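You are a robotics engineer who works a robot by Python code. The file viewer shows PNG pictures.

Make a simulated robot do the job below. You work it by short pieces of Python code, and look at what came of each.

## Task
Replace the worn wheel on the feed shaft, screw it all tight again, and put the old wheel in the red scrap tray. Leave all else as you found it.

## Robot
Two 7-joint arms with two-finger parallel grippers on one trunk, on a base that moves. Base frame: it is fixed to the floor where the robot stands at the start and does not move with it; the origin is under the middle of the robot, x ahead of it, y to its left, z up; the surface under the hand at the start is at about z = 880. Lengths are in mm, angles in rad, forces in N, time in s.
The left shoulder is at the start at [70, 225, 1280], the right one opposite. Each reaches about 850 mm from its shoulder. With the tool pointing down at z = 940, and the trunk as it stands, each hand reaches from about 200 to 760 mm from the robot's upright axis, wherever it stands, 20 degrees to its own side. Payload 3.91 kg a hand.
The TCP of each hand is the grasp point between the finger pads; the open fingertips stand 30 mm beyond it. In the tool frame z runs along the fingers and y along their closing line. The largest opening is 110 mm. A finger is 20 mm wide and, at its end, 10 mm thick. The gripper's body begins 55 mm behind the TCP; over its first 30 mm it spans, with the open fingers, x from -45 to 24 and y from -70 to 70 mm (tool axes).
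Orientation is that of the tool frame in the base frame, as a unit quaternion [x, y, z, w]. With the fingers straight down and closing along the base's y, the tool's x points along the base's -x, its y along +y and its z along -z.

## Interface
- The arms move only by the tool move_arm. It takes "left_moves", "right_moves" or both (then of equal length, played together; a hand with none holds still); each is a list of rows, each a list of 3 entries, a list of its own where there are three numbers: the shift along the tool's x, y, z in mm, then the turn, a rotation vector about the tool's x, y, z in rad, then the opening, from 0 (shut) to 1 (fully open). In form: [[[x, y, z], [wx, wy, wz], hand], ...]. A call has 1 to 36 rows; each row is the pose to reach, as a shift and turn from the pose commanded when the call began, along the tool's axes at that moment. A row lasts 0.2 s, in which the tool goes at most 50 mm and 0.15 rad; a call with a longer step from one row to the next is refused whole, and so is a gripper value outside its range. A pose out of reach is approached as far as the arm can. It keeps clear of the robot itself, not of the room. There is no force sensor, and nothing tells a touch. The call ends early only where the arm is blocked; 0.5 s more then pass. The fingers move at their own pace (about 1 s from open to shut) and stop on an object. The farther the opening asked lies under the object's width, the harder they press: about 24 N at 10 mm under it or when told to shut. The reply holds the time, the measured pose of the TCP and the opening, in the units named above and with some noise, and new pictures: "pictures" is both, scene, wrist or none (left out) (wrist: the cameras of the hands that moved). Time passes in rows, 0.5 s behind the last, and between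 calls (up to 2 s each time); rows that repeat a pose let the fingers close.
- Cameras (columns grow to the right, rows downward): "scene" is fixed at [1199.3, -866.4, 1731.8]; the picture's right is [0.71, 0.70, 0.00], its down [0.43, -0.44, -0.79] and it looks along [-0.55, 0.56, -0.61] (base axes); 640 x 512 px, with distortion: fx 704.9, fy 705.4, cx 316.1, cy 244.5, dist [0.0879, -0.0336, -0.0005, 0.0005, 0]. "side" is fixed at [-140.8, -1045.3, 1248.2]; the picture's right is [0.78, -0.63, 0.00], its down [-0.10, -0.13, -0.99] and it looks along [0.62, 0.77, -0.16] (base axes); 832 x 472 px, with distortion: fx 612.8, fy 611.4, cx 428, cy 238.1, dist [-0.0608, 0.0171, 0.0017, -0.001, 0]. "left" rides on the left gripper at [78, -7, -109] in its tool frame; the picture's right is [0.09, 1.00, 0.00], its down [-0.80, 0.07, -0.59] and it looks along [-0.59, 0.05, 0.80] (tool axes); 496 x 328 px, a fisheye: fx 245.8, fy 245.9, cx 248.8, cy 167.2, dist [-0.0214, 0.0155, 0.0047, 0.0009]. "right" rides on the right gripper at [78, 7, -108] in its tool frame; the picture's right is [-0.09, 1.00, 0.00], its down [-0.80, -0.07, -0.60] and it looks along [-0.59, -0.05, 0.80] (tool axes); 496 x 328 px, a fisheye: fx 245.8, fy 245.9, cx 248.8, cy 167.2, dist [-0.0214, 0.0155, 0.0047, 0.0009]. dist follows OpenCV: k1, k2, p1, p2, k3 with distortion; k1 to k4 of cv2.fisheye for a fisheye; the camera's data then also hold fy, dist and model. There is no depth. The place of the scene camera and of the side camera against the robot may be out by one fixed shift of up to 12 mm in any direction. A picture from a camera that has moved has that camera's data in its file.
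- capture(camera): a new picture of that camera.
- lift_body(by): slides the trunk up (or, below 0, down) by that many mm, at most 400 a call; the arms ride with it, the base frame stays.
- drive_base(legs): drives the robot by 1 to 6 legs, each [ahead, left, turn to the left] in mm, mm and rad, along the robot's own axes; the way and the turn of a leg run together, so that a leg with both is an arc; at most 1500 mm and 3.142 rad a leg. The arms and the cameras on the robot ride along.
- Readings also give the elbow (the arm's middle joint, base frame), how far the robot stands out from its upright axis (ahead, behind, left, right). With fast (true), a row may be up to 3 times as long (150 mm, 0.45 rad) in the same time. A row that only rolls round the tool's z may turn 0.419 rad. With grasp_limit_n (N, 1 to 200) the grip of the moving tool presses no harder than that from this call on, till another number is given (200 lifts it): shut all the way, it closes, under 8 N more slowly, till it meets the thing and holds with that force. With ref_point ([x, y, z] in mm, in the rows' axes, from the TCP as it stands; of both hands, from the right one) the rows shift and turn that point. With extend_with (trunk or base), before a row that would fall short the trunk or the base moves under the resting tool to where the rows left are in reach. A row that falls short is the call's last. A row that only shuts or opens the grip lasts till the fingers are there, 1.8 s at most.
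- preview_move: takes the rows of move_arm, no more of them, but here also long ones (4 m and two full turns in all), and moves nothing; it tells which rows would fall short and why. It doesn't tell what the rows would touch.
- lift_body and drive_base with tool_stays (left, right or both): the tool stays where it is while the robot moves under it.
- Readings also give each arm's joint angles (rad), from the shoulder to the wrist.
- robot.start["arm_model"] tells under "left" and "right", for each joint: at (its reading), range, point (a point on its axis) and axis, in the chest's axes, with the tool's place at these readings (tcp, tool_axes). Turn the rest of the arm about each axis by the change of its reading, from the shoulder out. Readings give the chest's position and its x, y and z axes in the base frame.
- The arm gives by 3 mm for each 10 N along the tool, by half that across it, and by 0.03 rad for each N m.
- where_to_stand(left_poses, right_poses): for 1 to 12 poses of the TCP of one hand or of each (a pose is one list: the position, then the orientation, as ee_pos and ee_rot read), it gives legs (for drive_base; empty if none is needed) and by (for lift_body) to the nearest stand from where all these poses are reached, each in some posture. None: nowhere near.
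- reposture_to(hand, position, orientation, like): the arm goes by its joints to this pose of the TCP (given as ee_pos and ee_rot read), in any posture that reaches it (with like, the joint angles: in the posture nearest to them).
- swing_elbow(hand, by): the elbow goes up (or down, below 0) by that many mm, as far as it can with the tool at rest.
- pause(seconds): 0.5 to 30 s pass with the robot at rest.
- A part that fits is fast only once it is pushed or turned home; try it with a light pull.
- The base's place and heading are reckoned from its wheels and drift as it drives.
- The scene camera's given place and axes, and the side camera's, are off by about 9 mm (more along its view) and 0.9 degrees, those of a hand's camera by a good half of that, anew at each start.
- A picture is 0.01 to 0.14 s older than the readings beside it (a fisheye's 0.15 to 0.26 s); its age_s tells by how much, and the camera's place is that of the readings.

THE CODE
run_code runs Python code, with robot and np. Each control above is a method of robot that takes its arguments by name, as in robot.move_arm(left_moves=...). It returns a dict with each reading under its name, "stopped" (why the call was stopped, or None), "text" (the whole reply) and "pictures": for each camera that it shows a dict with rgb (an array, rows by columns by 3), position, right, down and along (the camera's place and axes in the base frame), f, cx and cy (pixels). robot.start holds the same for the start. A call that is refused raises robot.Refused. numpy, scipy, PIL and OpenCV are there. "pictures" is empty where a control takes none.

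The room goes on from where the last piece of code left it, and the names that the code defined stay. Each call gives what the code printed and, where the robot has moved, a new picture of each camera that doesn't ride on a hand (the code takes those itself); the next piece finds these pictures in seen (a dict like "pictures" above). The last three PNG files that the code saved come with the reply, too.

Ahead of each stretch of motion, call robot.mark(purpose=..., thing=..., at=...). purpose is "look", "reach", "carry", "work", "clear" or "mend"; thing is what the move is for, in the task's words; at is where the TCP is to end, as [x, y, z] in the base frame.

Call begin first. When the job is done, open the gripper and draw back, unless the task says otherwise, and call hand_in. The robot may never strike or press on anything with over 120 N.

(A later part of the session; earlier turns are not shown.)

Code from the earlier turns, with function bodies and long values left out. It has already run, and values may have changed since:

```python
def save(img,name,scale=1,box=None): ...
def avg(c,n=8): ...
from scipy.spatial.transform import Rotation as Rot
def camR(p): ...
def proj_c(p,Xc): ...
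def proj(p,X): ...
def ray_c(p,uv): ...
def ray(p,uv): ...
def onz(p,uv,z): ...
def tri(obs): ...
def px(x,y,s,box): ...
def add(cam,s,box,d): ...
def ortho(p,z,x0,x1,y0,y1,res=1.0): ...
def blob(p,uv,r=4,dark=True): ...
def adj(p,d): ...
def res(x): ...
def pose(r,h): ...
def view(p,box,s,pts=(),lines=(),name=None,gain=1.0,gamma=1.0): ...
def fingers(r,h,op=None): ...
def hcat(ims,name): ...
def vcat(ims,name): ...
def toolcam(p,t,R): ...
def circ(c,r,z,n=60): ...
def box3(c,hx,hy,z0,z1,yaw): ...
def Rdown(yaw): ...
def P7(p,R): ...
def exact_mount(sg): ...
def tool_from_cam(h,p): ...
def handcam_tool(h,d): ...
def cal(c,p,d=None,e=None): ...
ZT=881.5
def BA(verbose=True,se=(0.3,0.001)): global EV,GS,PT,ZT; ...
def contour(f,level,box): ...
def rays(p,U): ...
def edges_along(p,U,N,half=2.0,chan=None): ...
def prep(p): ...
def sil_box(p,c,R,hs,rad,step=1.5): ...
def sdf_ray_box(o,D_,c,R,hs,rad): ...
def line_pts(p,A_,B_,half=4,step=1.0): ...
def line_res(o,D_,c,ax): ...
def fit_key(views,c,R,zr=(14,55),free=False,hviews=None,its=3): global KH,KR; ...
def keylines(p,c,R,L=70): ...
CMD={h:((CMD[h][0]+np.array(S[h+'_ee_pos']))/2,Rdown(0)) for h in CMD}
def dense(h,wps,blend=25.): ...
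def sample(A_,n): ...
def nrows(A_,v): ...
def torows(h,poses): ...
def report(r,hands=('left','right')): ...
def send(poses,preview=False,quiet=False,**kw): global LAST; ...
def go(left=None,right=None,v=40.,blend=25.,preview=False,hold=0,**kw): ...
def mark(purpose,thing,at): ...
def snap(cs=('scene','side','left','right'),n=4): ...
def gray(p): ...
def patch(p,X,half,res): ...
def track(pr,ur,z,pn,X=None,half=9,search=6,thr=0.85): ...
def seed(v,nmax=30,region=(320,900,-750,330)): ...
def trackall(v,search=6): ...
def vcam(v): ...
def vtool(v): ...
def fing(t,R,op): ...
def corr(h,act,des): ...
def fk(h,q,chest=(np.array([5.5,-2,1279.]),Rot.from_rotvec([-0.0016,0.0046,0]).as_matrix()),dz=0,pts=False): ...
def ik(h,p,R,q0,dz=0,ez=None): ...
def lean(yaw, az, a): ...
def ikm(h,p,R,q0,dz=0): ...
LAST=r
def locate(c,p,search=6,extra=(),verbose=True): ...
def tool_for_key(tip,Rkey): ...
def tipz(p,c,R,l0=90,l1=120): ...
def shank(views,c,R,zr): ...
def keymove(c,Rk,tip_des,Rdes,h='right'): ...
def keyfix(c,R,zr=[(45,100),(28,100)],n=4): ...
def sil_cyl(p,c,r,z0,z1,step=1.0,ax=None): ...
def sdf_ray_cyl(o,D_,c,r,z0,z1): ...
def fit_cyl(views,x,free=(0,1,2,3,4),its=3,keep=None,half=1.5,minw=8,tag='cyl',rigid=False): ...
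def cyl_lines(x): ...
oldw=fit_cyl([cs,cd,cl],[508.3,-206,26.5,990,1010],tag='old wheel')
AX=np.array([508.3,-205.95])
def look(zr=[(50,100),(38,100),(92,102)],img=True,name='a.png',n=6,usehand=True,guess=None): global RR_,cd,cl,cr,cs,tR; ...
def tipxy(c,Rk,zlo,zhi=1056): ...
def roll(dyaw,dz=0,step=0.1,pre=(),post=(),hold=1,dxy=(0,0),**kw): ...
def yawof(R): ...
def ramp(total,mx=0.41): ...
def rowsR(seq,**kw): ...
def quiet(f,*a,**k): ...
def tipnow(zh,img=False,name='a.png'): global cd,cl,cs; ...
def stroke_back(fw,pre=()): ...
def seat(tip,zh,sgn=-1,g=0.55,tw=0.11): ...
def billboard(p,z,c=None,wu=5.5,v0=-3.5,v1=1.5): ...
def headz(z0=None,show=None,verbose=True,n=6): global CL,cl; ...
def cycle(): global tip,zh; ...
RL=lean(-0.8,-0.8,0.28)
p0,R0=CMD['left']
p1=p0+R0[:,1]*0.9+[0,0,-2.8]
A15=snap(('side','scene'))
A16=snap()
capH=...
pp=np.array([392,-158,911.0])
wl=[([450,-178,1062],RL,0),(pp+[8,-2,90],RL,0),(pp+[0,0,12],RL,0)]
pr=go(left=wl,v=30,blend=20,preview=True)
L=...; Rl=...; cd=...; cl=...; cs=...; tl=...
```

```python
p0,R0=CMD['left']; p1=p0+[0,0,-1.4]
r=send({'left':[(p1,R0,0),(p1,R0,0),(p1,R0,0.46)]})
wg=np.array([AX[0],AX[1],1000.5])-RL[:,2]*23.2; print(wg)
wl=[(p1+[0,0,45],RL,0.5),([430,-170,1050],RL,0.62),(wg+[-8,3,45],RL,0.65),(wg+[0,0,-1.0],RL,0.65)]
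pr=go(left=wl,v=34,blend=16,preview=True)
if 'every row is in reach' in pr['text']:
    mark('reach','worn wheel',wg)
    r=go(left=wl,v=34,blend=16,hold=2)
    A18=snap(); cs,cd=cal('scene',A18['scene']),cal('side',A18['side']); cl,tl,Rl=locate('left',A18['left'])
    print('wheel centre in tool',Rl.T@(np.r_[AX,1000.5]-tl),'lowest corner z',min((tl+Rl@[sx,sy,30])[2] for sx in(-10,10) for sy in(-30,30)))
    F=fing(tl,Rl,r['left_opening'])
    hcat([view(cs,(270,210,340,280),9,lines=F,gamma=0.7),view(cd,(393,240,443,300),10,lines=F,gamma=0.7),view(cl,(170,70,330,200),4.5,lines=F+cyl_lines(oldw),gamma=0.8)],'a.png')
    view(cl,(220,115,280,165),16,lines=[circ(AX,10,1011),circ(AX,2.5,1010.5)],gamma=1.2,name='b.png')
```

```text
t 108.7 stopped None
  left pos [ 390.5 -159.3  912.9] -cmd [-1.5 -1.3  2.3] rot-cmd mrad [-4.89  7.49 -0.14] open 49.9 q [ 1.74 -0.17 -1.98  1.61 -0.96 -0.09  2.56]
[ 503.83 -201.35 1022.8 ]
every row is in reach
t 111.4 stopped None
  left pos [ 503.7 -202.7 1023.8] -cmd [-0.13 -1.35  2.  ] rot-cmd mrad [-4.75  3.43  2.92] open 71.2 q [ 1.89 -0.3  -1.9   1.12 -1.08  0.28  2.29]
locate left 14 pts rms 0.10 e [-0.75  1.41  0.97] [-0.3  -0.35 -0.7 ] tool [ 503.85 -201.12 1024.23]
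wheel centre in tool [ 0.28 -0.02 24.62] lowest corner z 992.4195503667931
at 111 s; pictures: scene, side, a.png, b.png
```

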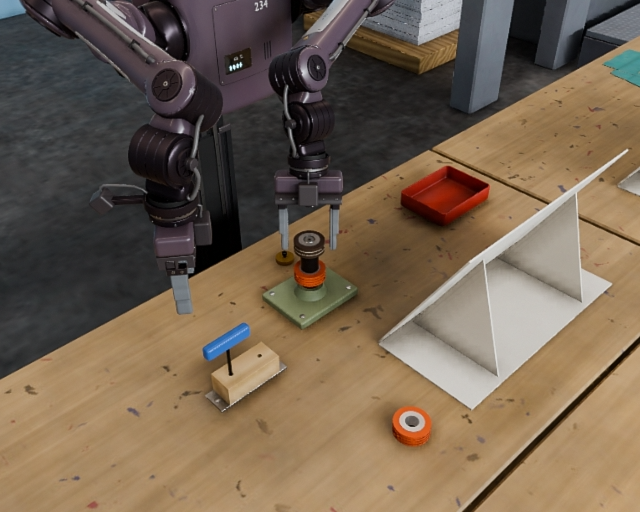

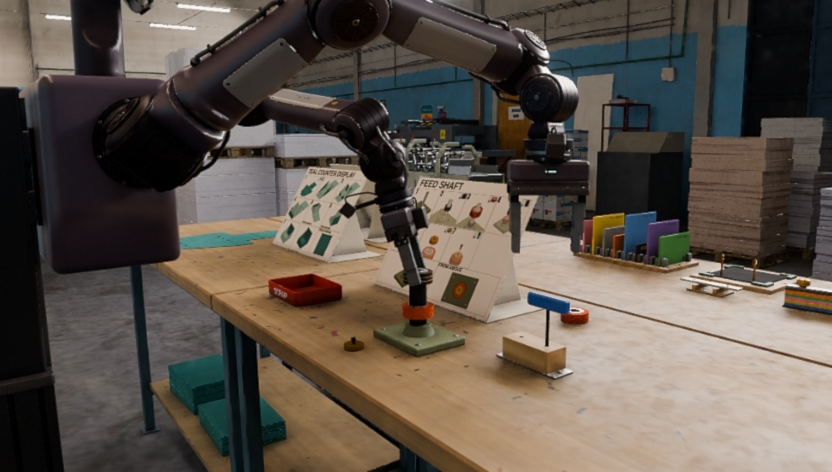

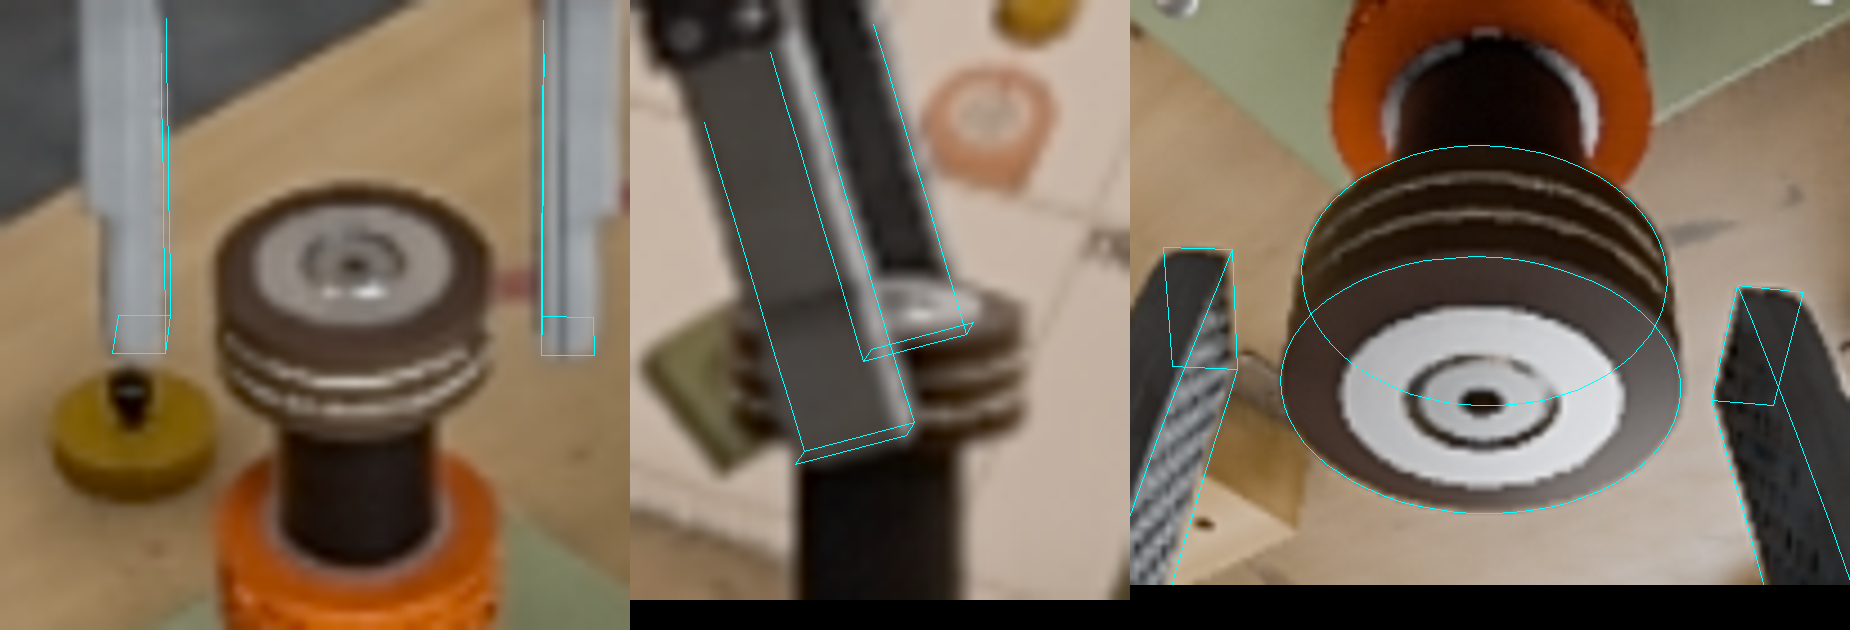

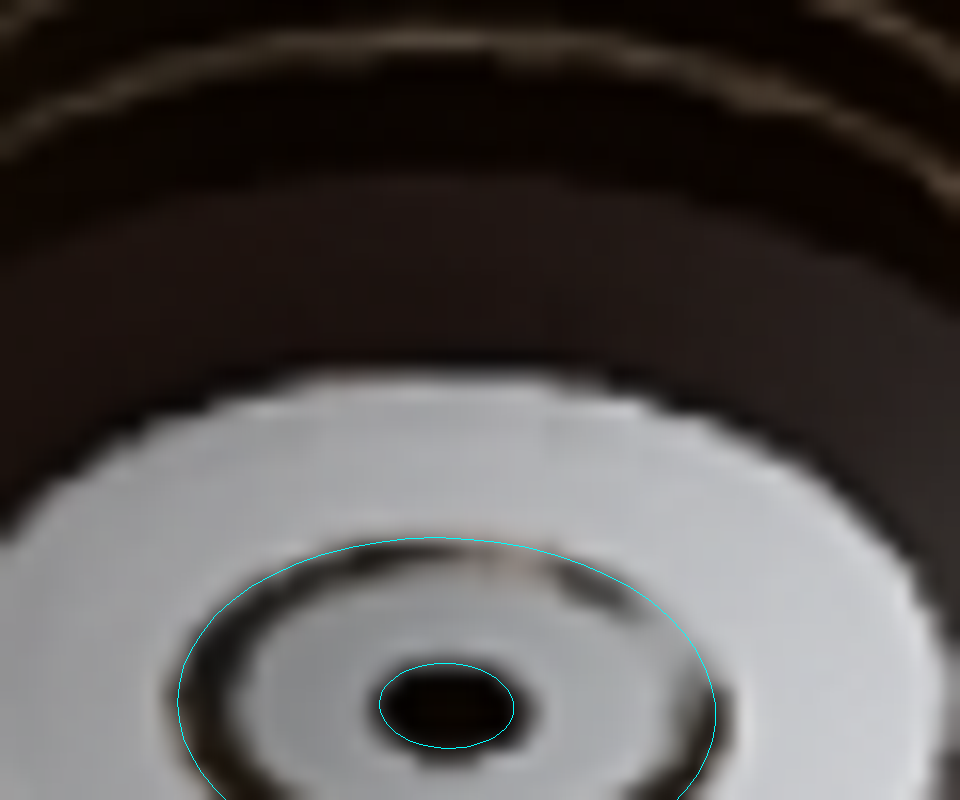

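```python
p0,R0=CMD['left']
r=send({'left':[(p0,R0,0.0)]})
mark('work','worn wheel (off the shaft)',p0+[0,0,35])
r=send({'left':[(p0+[0,0,z],R0,0) for z in(1.5,4,8,12,17,22,28,33,35)]})
A19=snap(); cs,cd=cal('scene',A19['scene']),cal('side',A19['side']); cl,tl,Rl=locate('left',A19['left'])
hcat([view(cs,(280,200,340,280),8,gamma=0.7),view(cd,(388,225,448,305),8,gamma=0.7),view(cl,(170,40,330,200),4,gamma=0.8)],'a.png')
```

```text
t 112.7 stopped None
  left pos [ 503.6 -202.4 1024. ] -cmd [-0.23 -1.05  2.2 ] rot-cmd mrad [-8.23  0.3   2.12] open 53.1 q [ 1.89 -0.29 -1.89  1.13 -1.08  0.28  2.29]
t 114.8 stopped None
  left pos [ 504.  -200.6 1057.8] -cmd [0.17 0.75 1.  ] rot-cmd mrad [-8.23  0.3   2.12] open 53.1 q [ 1.97 -0.29 -1.88  1.13 -1.1   0.35  2.29]
locate left 19 pts rms 0.14 e [-1.6   1.57 -0.35] [-0.86 -2.04  0.98] tool [ 503.54 -200.27 1056.  ]
at 115 s; pictures: scene, side, a.png
```

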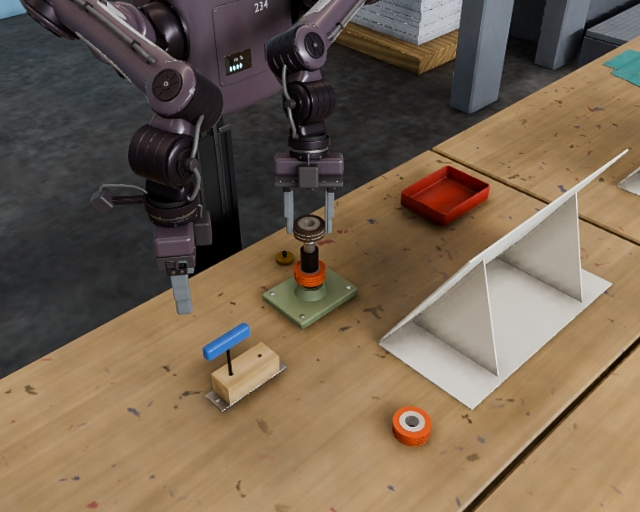

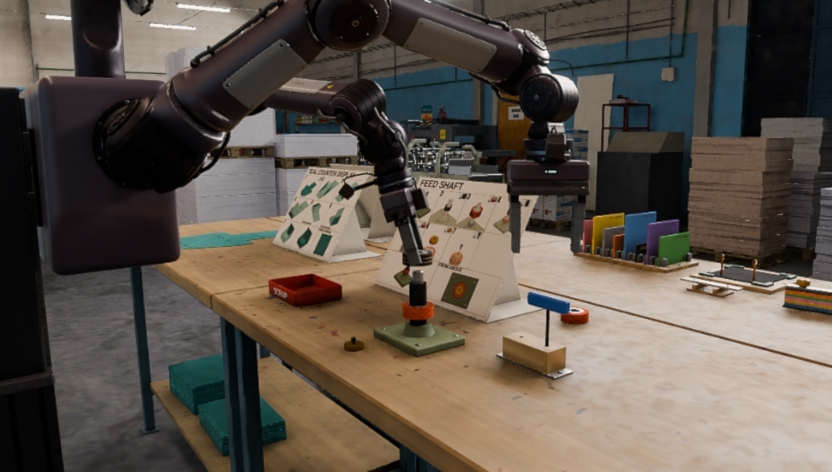

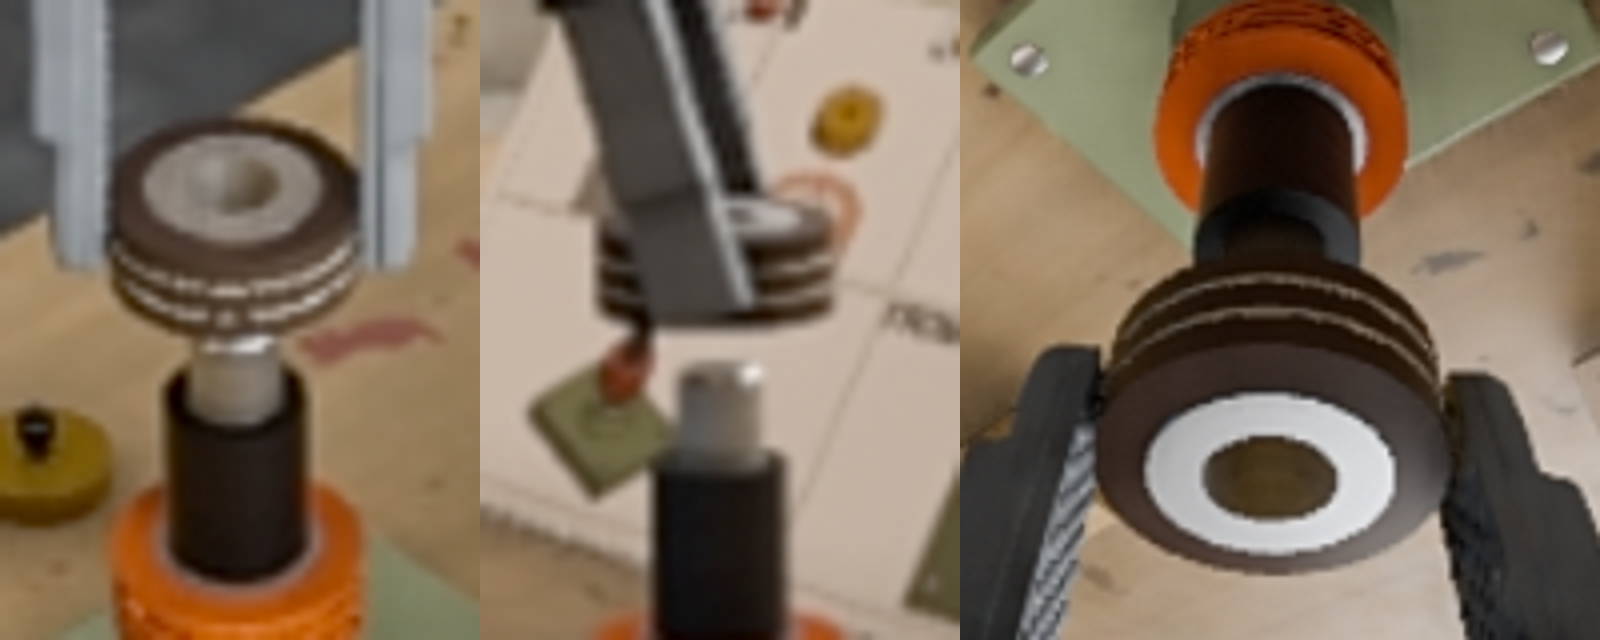

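```python
RLW=lean(-0.4,-0.4,0.28); LW=np.array([535,10,1085.])
wl=[([508,-150,1068],lean(-0.7,-0.7,0.28),0),(LW,RLW,0)]
pr=go(left=wl,v=36,blend=20,preview=True)
if 'every row is in reach' in pr['text']:
    mark('carry','worn wheel (aside)',LW)
    r=go(left=wl,v=36,blend=20,hold=1)
A20=snap(n=8); cs,cd=cal('scene',A20['scene']),cal('side',A20['side']); cl,tl,Rl=locate('left',A20['left']); CL=cl
neww=fit_cyl([cs,cd,vcam('right1')],[823.8,-310,28,880,901],free=(0,1,2,4),tag='new wheel')
capP=fit_cyl([cs,cd],[395.7,-164.8,17.6,879.8,888.8],free=(0,1),tag='parked cap')
shf=fit_cyl([cs,cl],[508.3,-206,9.9,990,1009],free=(0,1,2),tag='shaft',keep=lambda i,U,Q:Q[:,2]>996)
hcat([view(cs,(390,400,435,450),10,lines=cyl_lines(neww)),view(cd,(553,295,598,335),10,lines=cyl_lines(neww))],'a.png')
view(cl,(0,0,496,328),3,lines=cyl_lines(shf),gamma=0.7,name='b.png')
qr=np.array(LAST['right_joint angles']); print(qr,LAST['chest position'])
Wc=np.array([neww[0],neww[1],893.6])
qq=np.array([1.5,0.3,-1.7,0.5,-0.5,-0.1,-1.5])
for dz in(-35,-80):
  for a in(45,48):
    for az in(0.0,0.1):
        R=lean(az+np.pi,az,np.deg2rad(a)); q,e,mg=ikm('right',Wc-R[:,2]*23,R,qq,dz); print(dz,a,az,'wheel err %.1f'%e,mg,q)
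  for az in(0.1,0.5,0.8):
    R=lean(az+np.pi,az,np.deg2rad(45))
    for z in(1003,1040):
        q,e,mg=ikm('right',np.r_[AX,z]-R[:,2]*23,R,np.array([1.8,0.8,-1.9,1.8,-0.6,0,-1.]),dz); print(dz,az,z,'shaft err %.1f'%e,mg,q)
```

```text
every row is in reach
t 117.3 stopped None
  left pos [ 534.7    9.5 1084.7] -cmd [-0.3 -0.5 -0.3] rot-cmd mrad [-8.84  1.46  2.4 ] open 53.1 q [ 2.03  0.31 -1.85  1.63 -1.23  0.2   2.52]
locate left 37 pts rms 0.13 e [-1.62 -1.04  1.3 ] [  2.79   1.86 -10.95] tool [ 533.43    9.6  1084.62]
new wheel [ 823.77 -309.71   27.52  880.    900.78] [(125, 0.0, 0.33), (69, -0.31, 0.74), (91, -0.23, 0.62)]
parked cap [ 396.72 -165.09   17.6   879.8   888.8 ] [(55, 0.33, 0.33), (51, -0.23, 0.29)]
shaft [ 509.58 -208.47    9.47  990.   1009.  ] [(19, -1.51, 2.15), (34, 0.04, 1.22)]
[-0.71  2.44  0.33  1.22 -1.23  0.78  0.92] [5.6, -1.7, 1245.2]
-35 45 0.0 wheel err 0.0 0.25 [ 1.35  0.4  -1.72  0.51 -0.5  -0.03 -1.4 ]
-35 45 0.1 wheel err 0.0 0.25 [ 1.34  0.4  -1.72  0.47 -0.48  0.08 -1.49]
-35 48 0.0 wheel err 0.0 0.25 [ 1.33  0.45 -1.73  0.61 -0.42 -0.08 -1.38]
-35 48 0.1 wheel err 0.0 0.25 [ 1.32  0.46 -1.72  0.57 -0.41  0.03 -1.47]
-35 0.1 1003 shaft err 0.0 0.15 [ 1.87  1.18 -2.01  2.3  -0.86 -0.66 -0.75]
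-35 0.1 1040 shaft err 0.0 0.15 [ 2.06  1.15 -2.06  2.33 -0.97 -0.55 -0.64]
-35 0.5 1003 shaft err 0.0 0.25 [ 1.83  1.39 -2.01  2.24 -0.63 -0.28 -1.38]
-35 0.5 1040 shaft err 0.0 0.25 [ 1.96  1.39 -1.99  2.26 -0.75 -0.22 -1.29]
-35 0.8 1003 shaft err 0.0 0.25 [ 1.81  1.41 -1.98  2.12 -0.62  0.04 -1.68]
-35 0.8 1040 shaft err 0.0 0.25 [ 1.93  1.42 -1.96  2.14 -0.72  0.08 -1.61]
-80 45 0.0 wheel err 0.0 0.25 [ 1.43  0.47 -1.72  0.65 -0.58 -0.07 -1.36]
-80 45 0.1 wheel err 0.0 0.25 [ 1.43  0.48 -1.71  0.62 -0.56  0.03 -1.46]
-80 48 0.0 wheel err 0.0 0.25 [ 1.42  0.52 -1.72  0.74 -0.5  -0.12 -1.35]
-80 48 0.1 wheel err 0.0 0.25 [ 1.41  0.53 -1.7   0.71 -0.49 -0.02 -1.46]
-80 0.1 1003 shaft err 0.0 0.15 [ 2.09  1.15 -2.07  2.33 -0.99 -0.53 -0.62]
-80 0.1 1040 shaft err 0.0 0.15 [ 2.27  1.12 -2.12  2.34 -1.05 -0.41 -0.54]
-80 0.5 1003 shaft err 0.0 0.25 [ 1.77  1.41 -1.75  2.26 -0.81 -0.22 -1.29]
-80 0.5 1040 shaft err 0.0 0.25 [ 1.56  1.39 -1.38  2.26 -0.97 -0.17 -1.23]
-80 0.8 1003 shaft err 0.0 0.25 [ 1.95  1.42 -1.95  2.14 -0.74  0.09 -1.6 ]
-80 0.8 1040 shaft err 0.0 0.25 [ 2.01  1.41 -1.89  2.14 -0.84  0.15 -1.54]
at 117 s; pictures: scene, side, a.png, b.png
```

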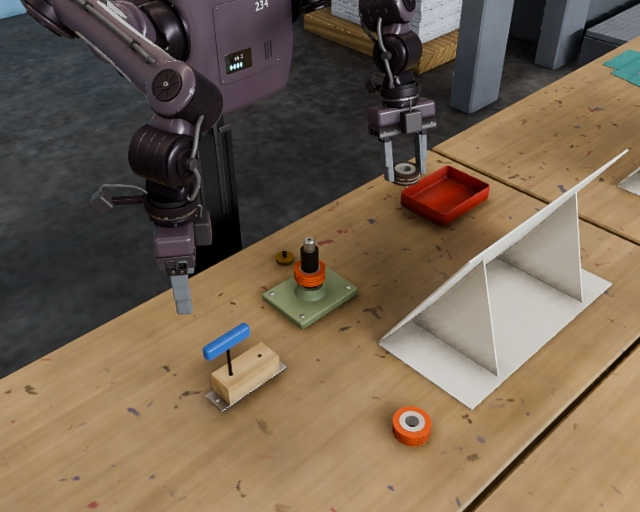

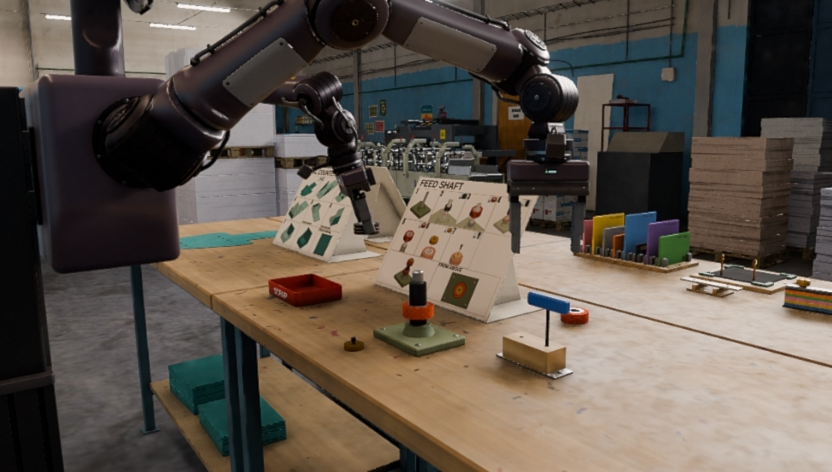

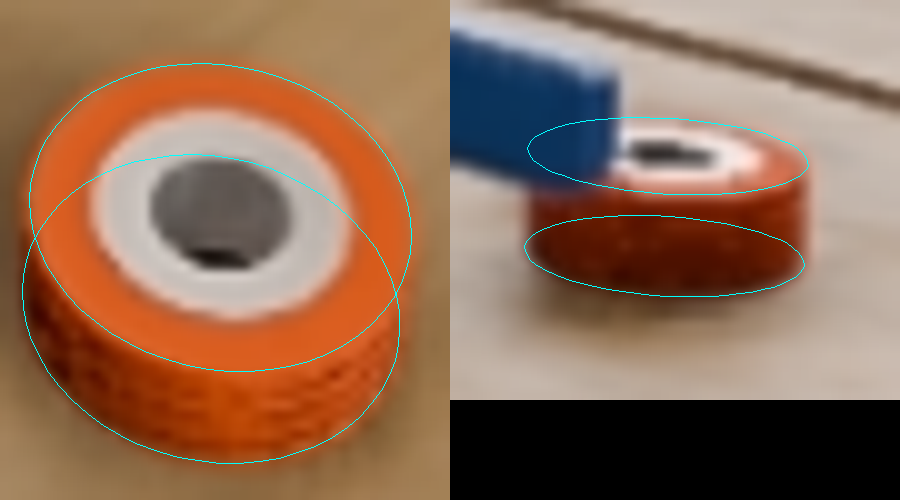

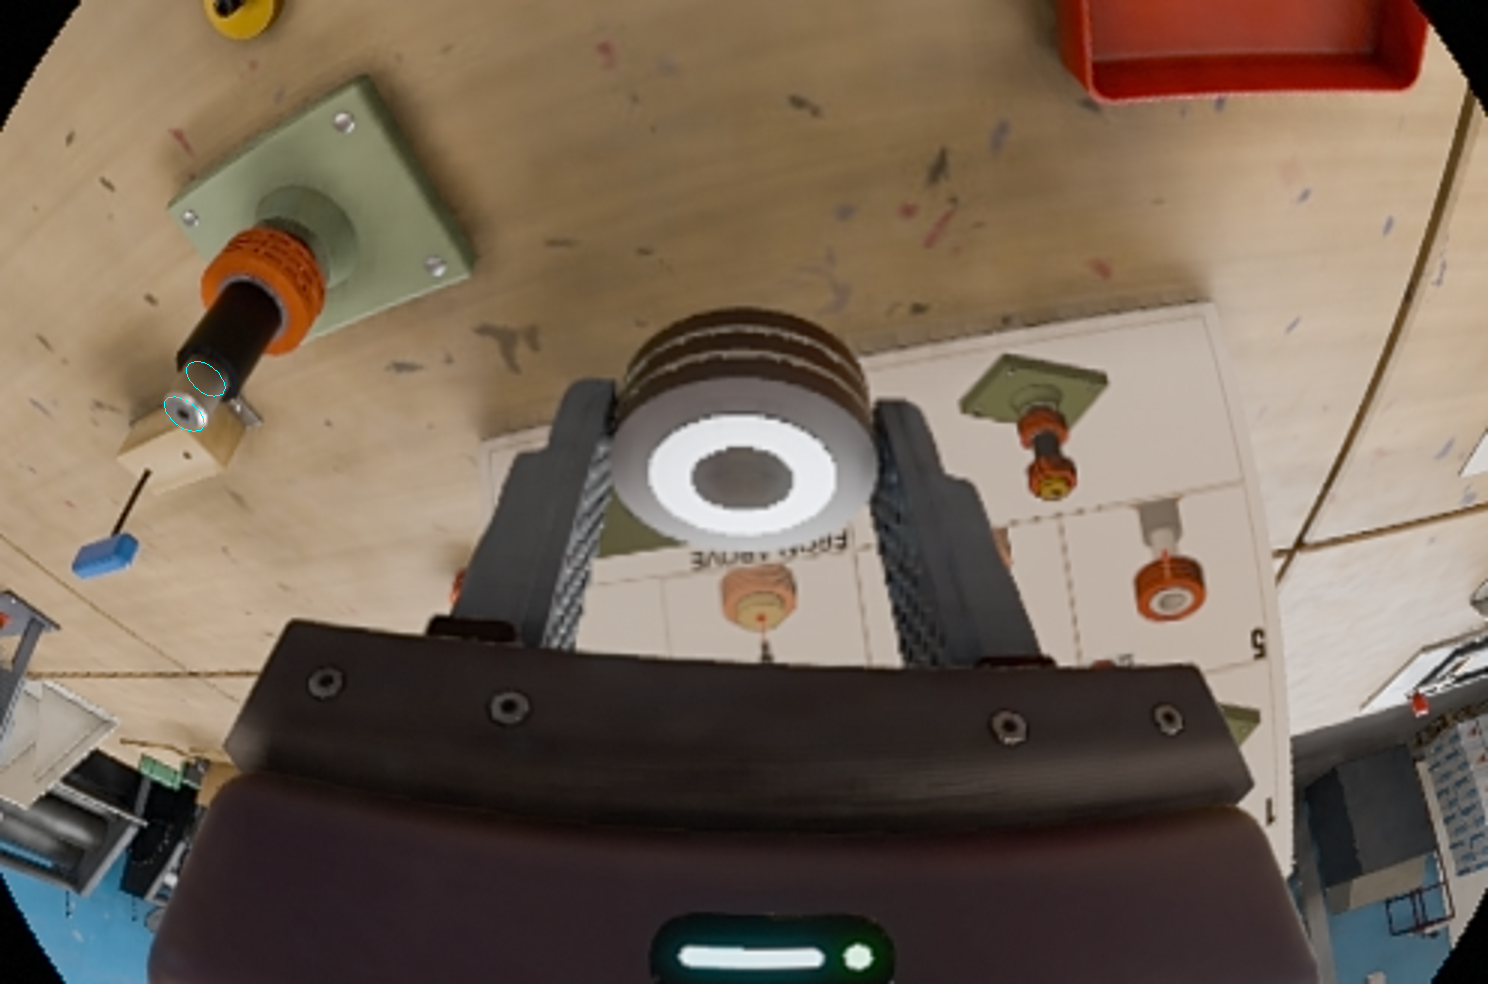

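```python
for tgt,a in(([640,-440,1100],35),([600,-470,1100],30),([680,-420,1080],40),([560,-500,1110],25)):
    R=lean(np.pi-0.1,-0.1,np.deg2rad(a)); q,e,mg=ikm('right',np.array(tgt,float),R,np.array([1.7,0.9,-1.9,1.4,-0.7,0.2,-1.4]),-35); print(tgt,e,mg,q)
    T_=[fk('right',qr+(q-qr)*s,dz=-35,pts=True) for s in np.linspace(0,1,11)]
    print(np.array([t_[0] for t_ in T_]).round().T); print(' elbow z',np.array([t_[2][3][2] for t_ in T_]).round())
```

```text
[640, -440, 1100] 4.440926802940051e-05 0.25 [ 2.03  1.11 -1.98  1.41 -1.03 -0.04 -1.16]
[[ 532.  485.  428.  385.  370.  389.  433.  490.  549.  601.  640.]
 [-475. -575. -645. -682. -686. -661. -617. -562. -509. -466. -440.]
 [1115. 1154. 1155. 1121. 1068. 1015.  980.  972.  991. 1035. 1100.]]
 elbow z [1411. 1422. 1409. 1377. 1334. 1291. 1256. 1238. 1240. 1264. 1305.]
[600, -470, 1100] 6.401690143215005e-05 0.25 [ 2.18  1.17 -2.13  1.44 -1.11  0.05 -1.2 ]
[[ 532.  481.  419.  371.  354.  370.  412.  466.  520.  567.  600.]
 [-475. -576. -647. -682. -684. -659. -614. -563. -516. -482. -470.]
 [1115. 1159. 1162. 1128. 1074. 1021.  986.  977.  995. 1037. 1100.]]
 elbow z [1411. 1424. 1413. 1382. 1339. 1295. 1261. 1243. 1247. 1272. 1313.]
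[680, -420, 1080] 9.612545595209935e-06 0.25 [ 1.87  1.04 -1.89  1.35 -0.9  -0.12 -1.16]
[[ 532.  488.  436.  395.  383.  402.  449.  510.  575.  633.  680.]
 [-475. -576. -649. -688. -694. -671. -627. -570. -511. -458. -420.]
 [1115. 1150. 1147. 1111. 1056. 1001.  963.  951.  969. 1013. 1080.]]
 elbow z [1411. 1419. 1404. 1372. 1329. 1285. 1249. 1228. 1228. 1250. 1290.]
[560, -500, 1110] 4.198625576269219e-06 0.25 [ 2.37  1.21 -2.3   1.44 -1.22  0.14 -1.26]
[[ 532.  476.  408.  356.  336.  352.  393.  445.  495.  535.  560.]
 [-475. -579. -650. -684. -683. -655. -610. -561. -520. -498. -500.]
 [1115. 1164. 1169. 1133. 1077. 1023.  989.  983. 1003. 1047. 1110.]]
 elbow z [1411. 1427. 1416. 1383. 1339. 1295. 1261. 1245. 1252. 1280. 1323.]
at 117 s; pictures: none, as the robot has not moved
```

```python
tgt=np.array([640,-440,1100.]); Rt=lean(np.pi-0.1,-0.1,np.deg2rad(35))
q,e,mg=ikm('right',tgt,Rt,np.array([1.7,0.9,-1.9,1.4,-0.7,0.2,-1.4]),-35)
RW=lean(np.pi+0.06,0.06,np.deg2rad(46)); wgN=np.array([neww[0],neww[1],893.6])-RW[:,2]*23
mark('reach','new wheel',wgN)
try:
    r=robot.reposture_to(hand='right',position=tgt.tolist(),orientation=Rot.from_matrix(Rt).as_quat().tolist(),like=[float(x) for x in q])
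    print(r['text']); LAST=r; CMD['right']=(tgt,Rt); report(r)
except robot.Refused as ex: print('refused',ex)
```

```text
t: 122.9
left_ee_pos: [534.7, 9.3, 1084.8]
left_ee_rot: [0.195, 0.971, -0.032, 0.137]
left_opening: 53.1
left_joint angles: [2.035, 0.309, -1.866, 1.63, -1.213, 0.208, 2.527]
left_elbow: [331.4, 296.5, 1370.0]
right_ee_pos: [641.0, -440.4, 1099.2]
right_ee_rot: [0.952, -0.047, 0.301, 0.013]
right_opening: 76.4
right_joint angles: [1.965, 1.133, -1.876, 1.433, -1.077, -0.077, -1.182]
right_elbow: [203.5, -488.6, 1298.1]
trunk travel left (down, up): [-740.0, 200.0]
robot x, y, heading: [-1.4, 0.4, 0.001]
stands out: [669.0, 265.0, 365.0, 557.0]
chest position: [5.9, -2.5, 1245.7]
chest axes: [[1.0, 0.0, -0.0045], [0.0, 1.0, 0.0016], [0.0045, -0.0016, 1.0]]
t 122.9 stopped None
  left pos [ 534.7    9.3 1084.8] -cmd [-0.3 -0.7 -0.2] rot-cmd mrad [-8.84  1.46  2.4 ] open 53.1 q [ 2.04  0.31 -1.87  1.63 -1.21  0.21  2.53]
  right pos [ 641.  -440.4 1099.2] -cmd [ 1.  -0.4 -0.8] rot-cmd mrad [ 3.39 -1.77  2.46] open 76.4 q [ 1.97  1.13 -1.88  1.43 -1.08 -0.08 -1.18]
at 123 s; pictures: scene, side
```

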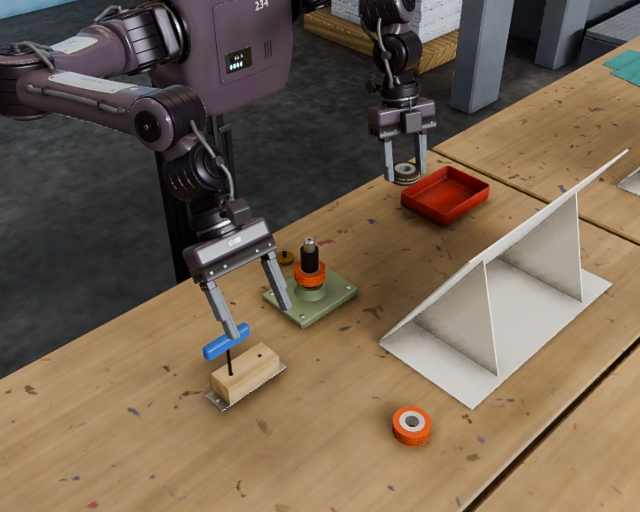

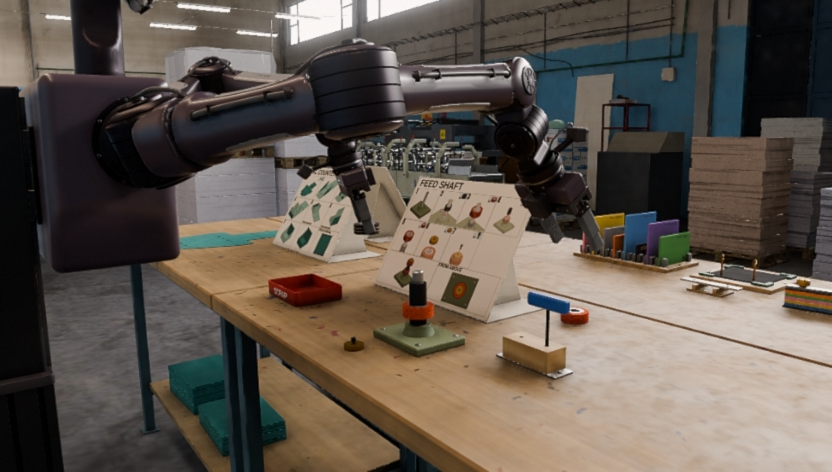

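```python
preN=wgN-RW[:,2]*30+[0,0,10]
wr=[([745,-345,1000],lean(np.pi+0.03,0.03,np.deg2rad(44)),0.68),(preN,RW,0.68)]
pr=go(right=wr+[(wgN,RW,0.68)],v=34,blend=25,preview=True)
if 'every row is in reach' in pr['text']:
    r=go(right=wr,v=34,blend=25,hold=2)
    A21=snap(); cs,cd=cal('scene',A21['scene']),cal('side',A21['side']); cr,t,R=locate('right',A21['right'])
    w2=fit_cyl([cr],neww,free=(0,1),tag='new wheel in hand view')
    F=fing(t,R,r['right_opening'])
    view(cr,(0,0,496,328),3,lines=cyl_lines(neww)+F,gamma=0.8,name='a.png')
    hcat([view(cs,(360,360,450,455),7,lines=F),view(cd,(520,255,610,335),7,lines=F)],'b.png')
```

```text
every row is in reach
t 125.3 stopped None
  right pos [ 784.1 -313.2  939.1] -cmd [-1.61 -1.2  -1.32] rot-cmd mrad [1.16 3.61 3.54] open 75.2 q [ 1.49  0.61 -1.92  0.9  -0.45 -0.07 -1.25]
locate right 8 pts rms 0.18 e [-1.21  0.29 -0.44] [ 2.83 -0.82 -0.58] tool [ 783.13 -312.16  939.69]
new wheel in hand view [ 824.16 -309.78   27.52  880.    900.78] [(195, 0.7, 1.23)]
at 125 s; pictures: scene, side, a.png, b.png
```

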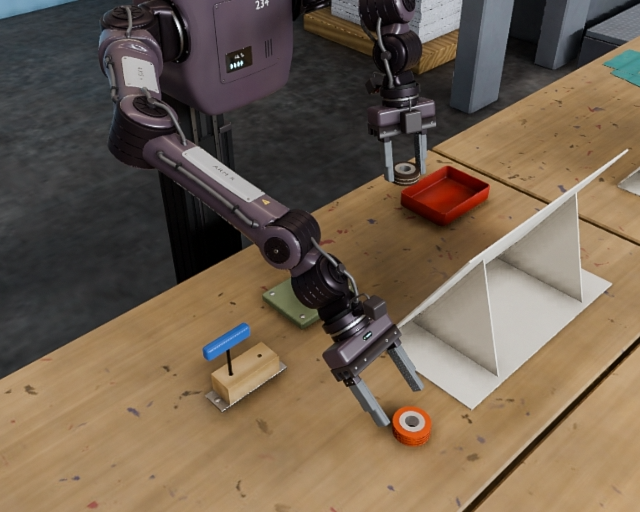

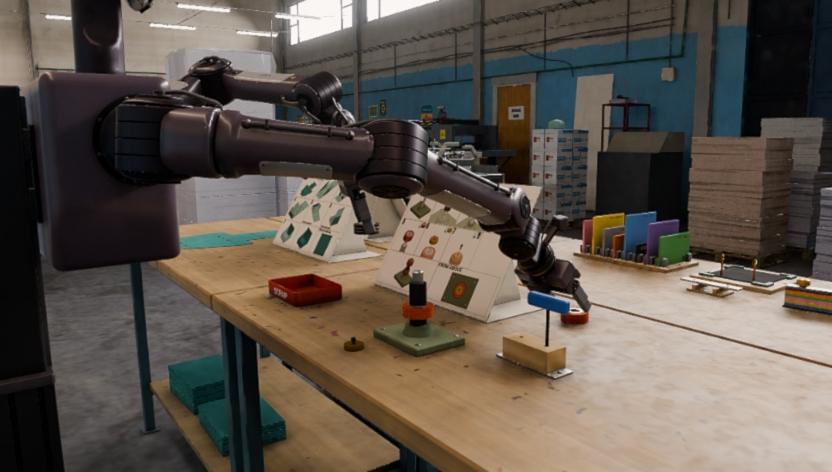

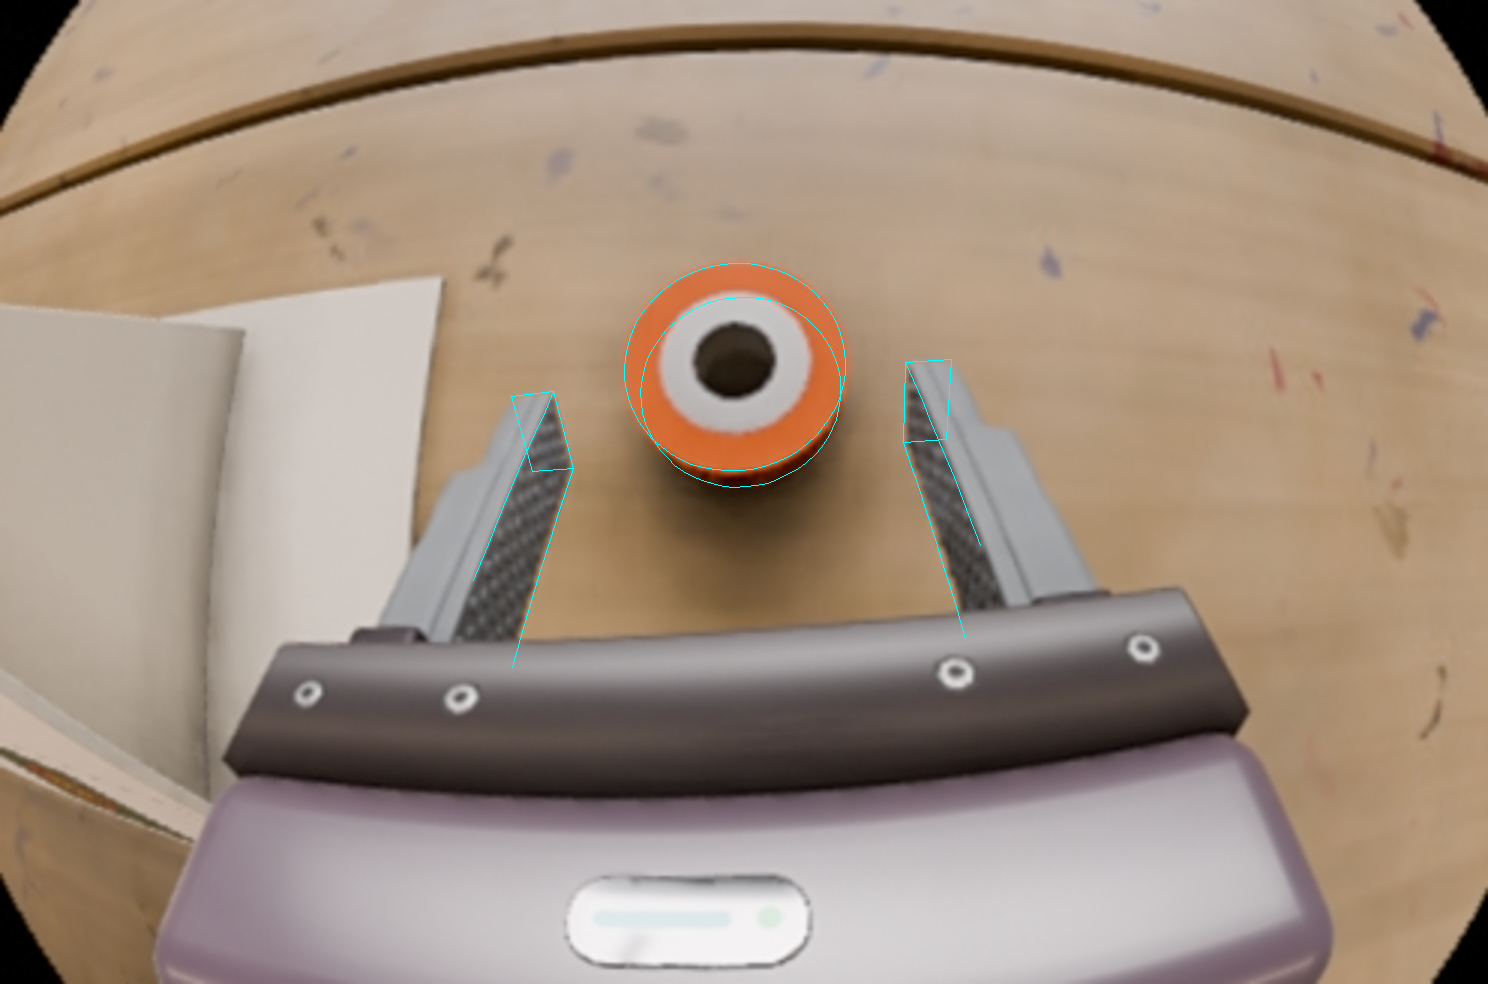

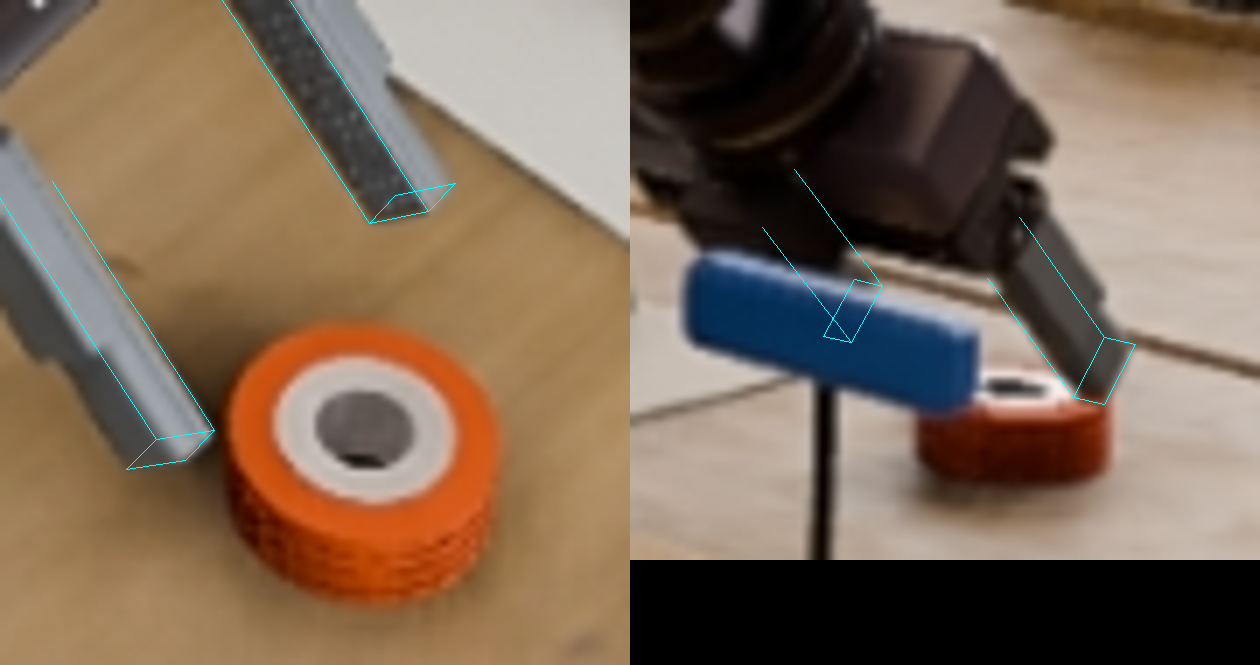

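```python
wgN=np.array([824.0,-309.75,894.0])-RW[:,2]*23
p_,R_=corr('right',(t,R),(wgN,RW))
r=go(right=[(p_,R_,0.6)],v=14,hold=1)
A22=snap(('right',)); cr,t,R=locate('right',A22['right'])
w2=fit_cyl([cr],neww,free=(0,1),tag='wheel'); wt=R.T@(np.r_[w2[:2],894]-t); print('wheel in tool',wt,'lowest corner',min((t+R@[sx,sy,30])[2] for sx in(-10,10) for sy in(-30,30)))
if abs(wt[0])<3 and abs(wt[1])<3 and 18<wt[2]<26:
    p0,R0=CMD['right']; r=send({'right':[(p0,R0,0.0)]})
    r=robot.pause(seconds=0.5) if False else r
    A23=snap(); cs,cd=cal('scene',A23['scene']),cal('side',A23['side']); cr,t,R=locate('right',A23['right'])
    w3=fit_cyl([cr],w2,free=(0,1),tag='wheel gripped',keep=lambda i,U,Q:np.abs((Q[:,:2]-w2[:2])@R[:2,1])<23)
    WT=R.T@(np.r_[w3[:2],ZT]-t); WAX=R.T@[0,0,1.]; print('wheel bottom centre in tool',WT,'axis',WAX)
    hcat([view(cr,(160,70,330,210),5,lines=cyl_lines(w3),gamma=0.8),view(cs,(370,370,450,455),8)],'a.png')
```

```text
t 128.4 stopped None
  right pos [ 810.  -310.3  910.4] -cmd [-0.06  0.28 -0.3 ] rot-cmd mrad [3.83 2.3  4.  ] open 66.4 q [ 1.4   0.43 -1.92  0.59 -0.4   0.05 -1.27]
locate right 3 pts rms 0.06 e [-1.72  1.72 -0.58] [ 1.65 -0.15 -5.54] tool [ 809.24 -309.04  910.57]
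wheel [ 824.69 -309.22   27.52  880.    900.78] [(285, 0.86, 2.07)]
wheel in tool [-1.2   1.07 22.6 ] lowest corner 882.525180919703
t 129.5 stopped None
  right pos [ 809.9 -310.   911. ] -cmd [-0.16  0.58  0.3 ] rot-cmd mrad [3.83 2.3  4.  ] open 52.9 q [ 1.4   0.43 -1.92  0.59 -0.4   0.05 -1.27]
locate right 3 pts rms 0.05 e [-1.42 -0.72  1.02] [ 0.21 -0.29 -6.48] tool [ 808.76 -309.27  910.87]
wheel gripped [ 824.85 -308.46   27.52  880.    900.78] [(166, -0.25, 0.73)]
wheel bottom centre in tool [-11.23   0.08  33.23] axis [ 0.72  0.   -0.69]
at 130 s; pictures: scene, side, a.png
```

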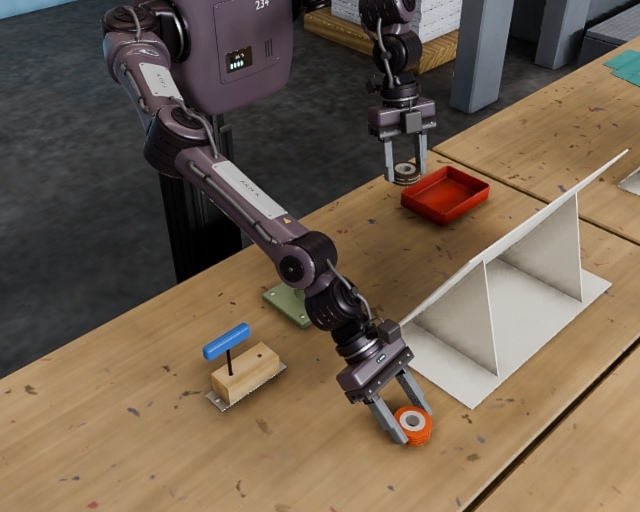

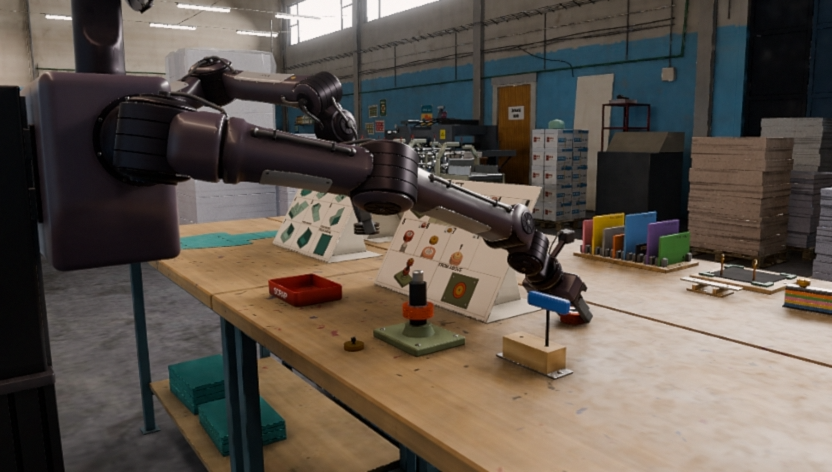

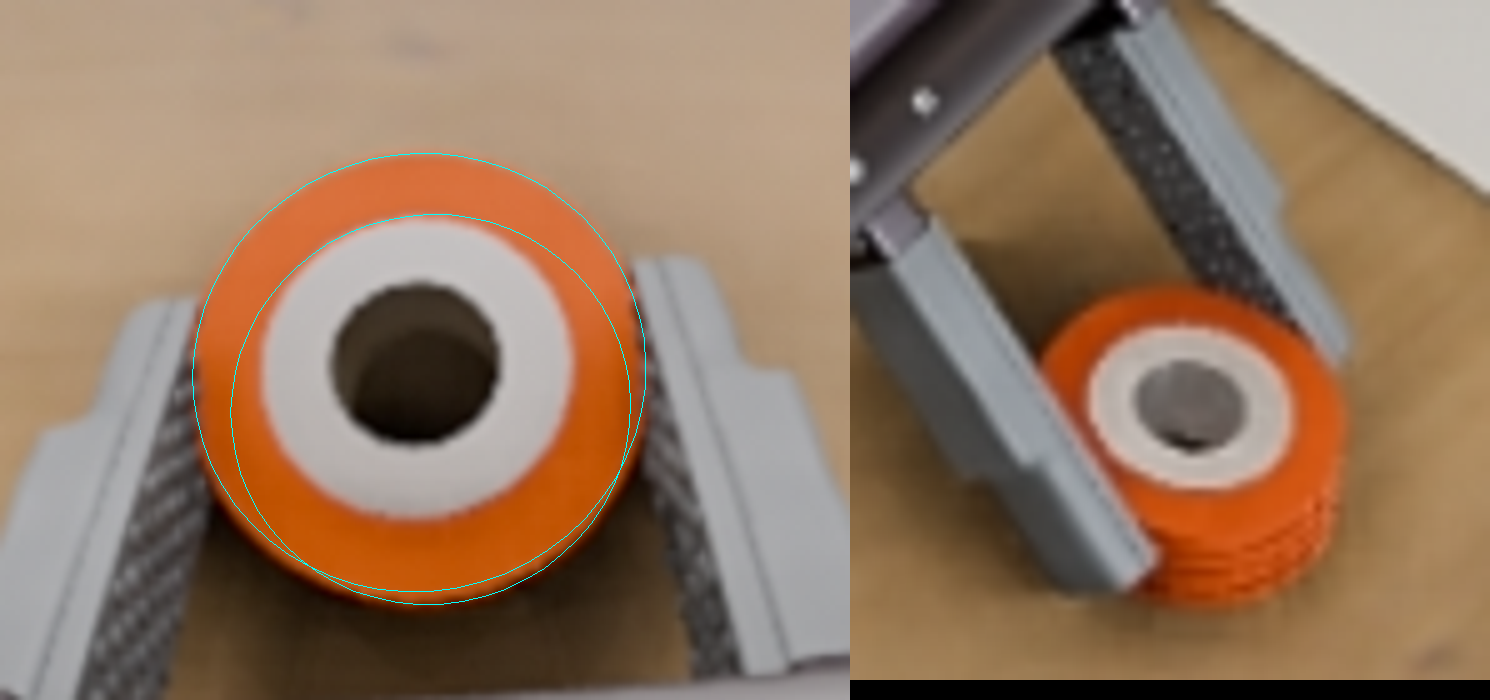

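```python
p0,R0=CMD['right']
def Rz(a): return Rot.from_rotvec([0,0,a]).as_matrix()
RS=Rz(0.45)@R0
def tool_for_wheel(z,Rt=RS): return np.r_[AX,z]-Rt@WT
pS=tool_for_wheel(1017.0); print(pS)
wr=[(p0+[-12,-3,45],R0,0),([700,-318,1052],Rz(0.1)@R0,0),([560,-255,1068],Rz(0.35)@R0,0),(pS+[0,0,14],RS,0),(pS,RS,0)]
pr=go(right=wr,v=32,blend=14,preview=True)
if 'every row is in reach' in pr['text']:
    mark('carry','new wheel to the shaft',tool_for_wheel(990))
    r=go(right=wr,v=32,blend=14,hold=2)
    A24=snap(); cs,cd=cal('scene',A24['scene']),cal('side',A24['side']); cr,t,R=locate('right',A24['right']); cl,tl,Rl=locate('left',A24['left'])
    wb=t+R@WT; print('wheel bottom',wb,'axis',(R@WAX).round(4).tolist())
    L=cyl_lines([wb[0],wb[1],27.5,wb[2],wb[2]+20.8]); LS=[circ(AX,9.9,1009),circ(AX,2.7,1010.5)]
    hcat([view(cs,(280,205,340,275),9,lines=L+LS,gamma=0.8),view(cd,(388,230,448,300),9,lines=L+LS,gamma=0.8),view(cl,(30,100,100,170),9,lines=L+LS,gamma=0.7)],'a.png')
    view(cr,(190,90,300,200),9,lines=L+LS+[circ(wb[:2],10.3,wb[2]),circ(wb[:2],10.3,wb[2]+20.8)],gamma=0.7,name='b.png')
```

```text
[ 494.1  -213.62 1048.15]
every row is in reach
t 134.0 stopped None
  right pos [ 494.5 -211.4 1047.3] -cmd [ 0.4   2.22 -0.85] rot-cmd mrad [ 0.22  3.51 -5.21] open 52.9 q [ 1.85  1.41 -1.91  2.28 -0.72 -0.26 -1.33]
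locate right 31 pts rms 0.15 e [-2.66 -1.62 -0.34] [1.4  2.63 1.75] tool [ 492.83 -213.66 1048.  ]
locate left 35 pts rms 0.17 e [-1.72 -0.32  1.32] [-1.77 -2.33 -1.45] tool [ 533.41   10.08 1084.68]
wheel bottom [ 506.89 -205.96 1016.8 ] axis [0.0023, 0.0004, 1.0]
at 134 s; pictures: scene, side, a.png, b.png
```

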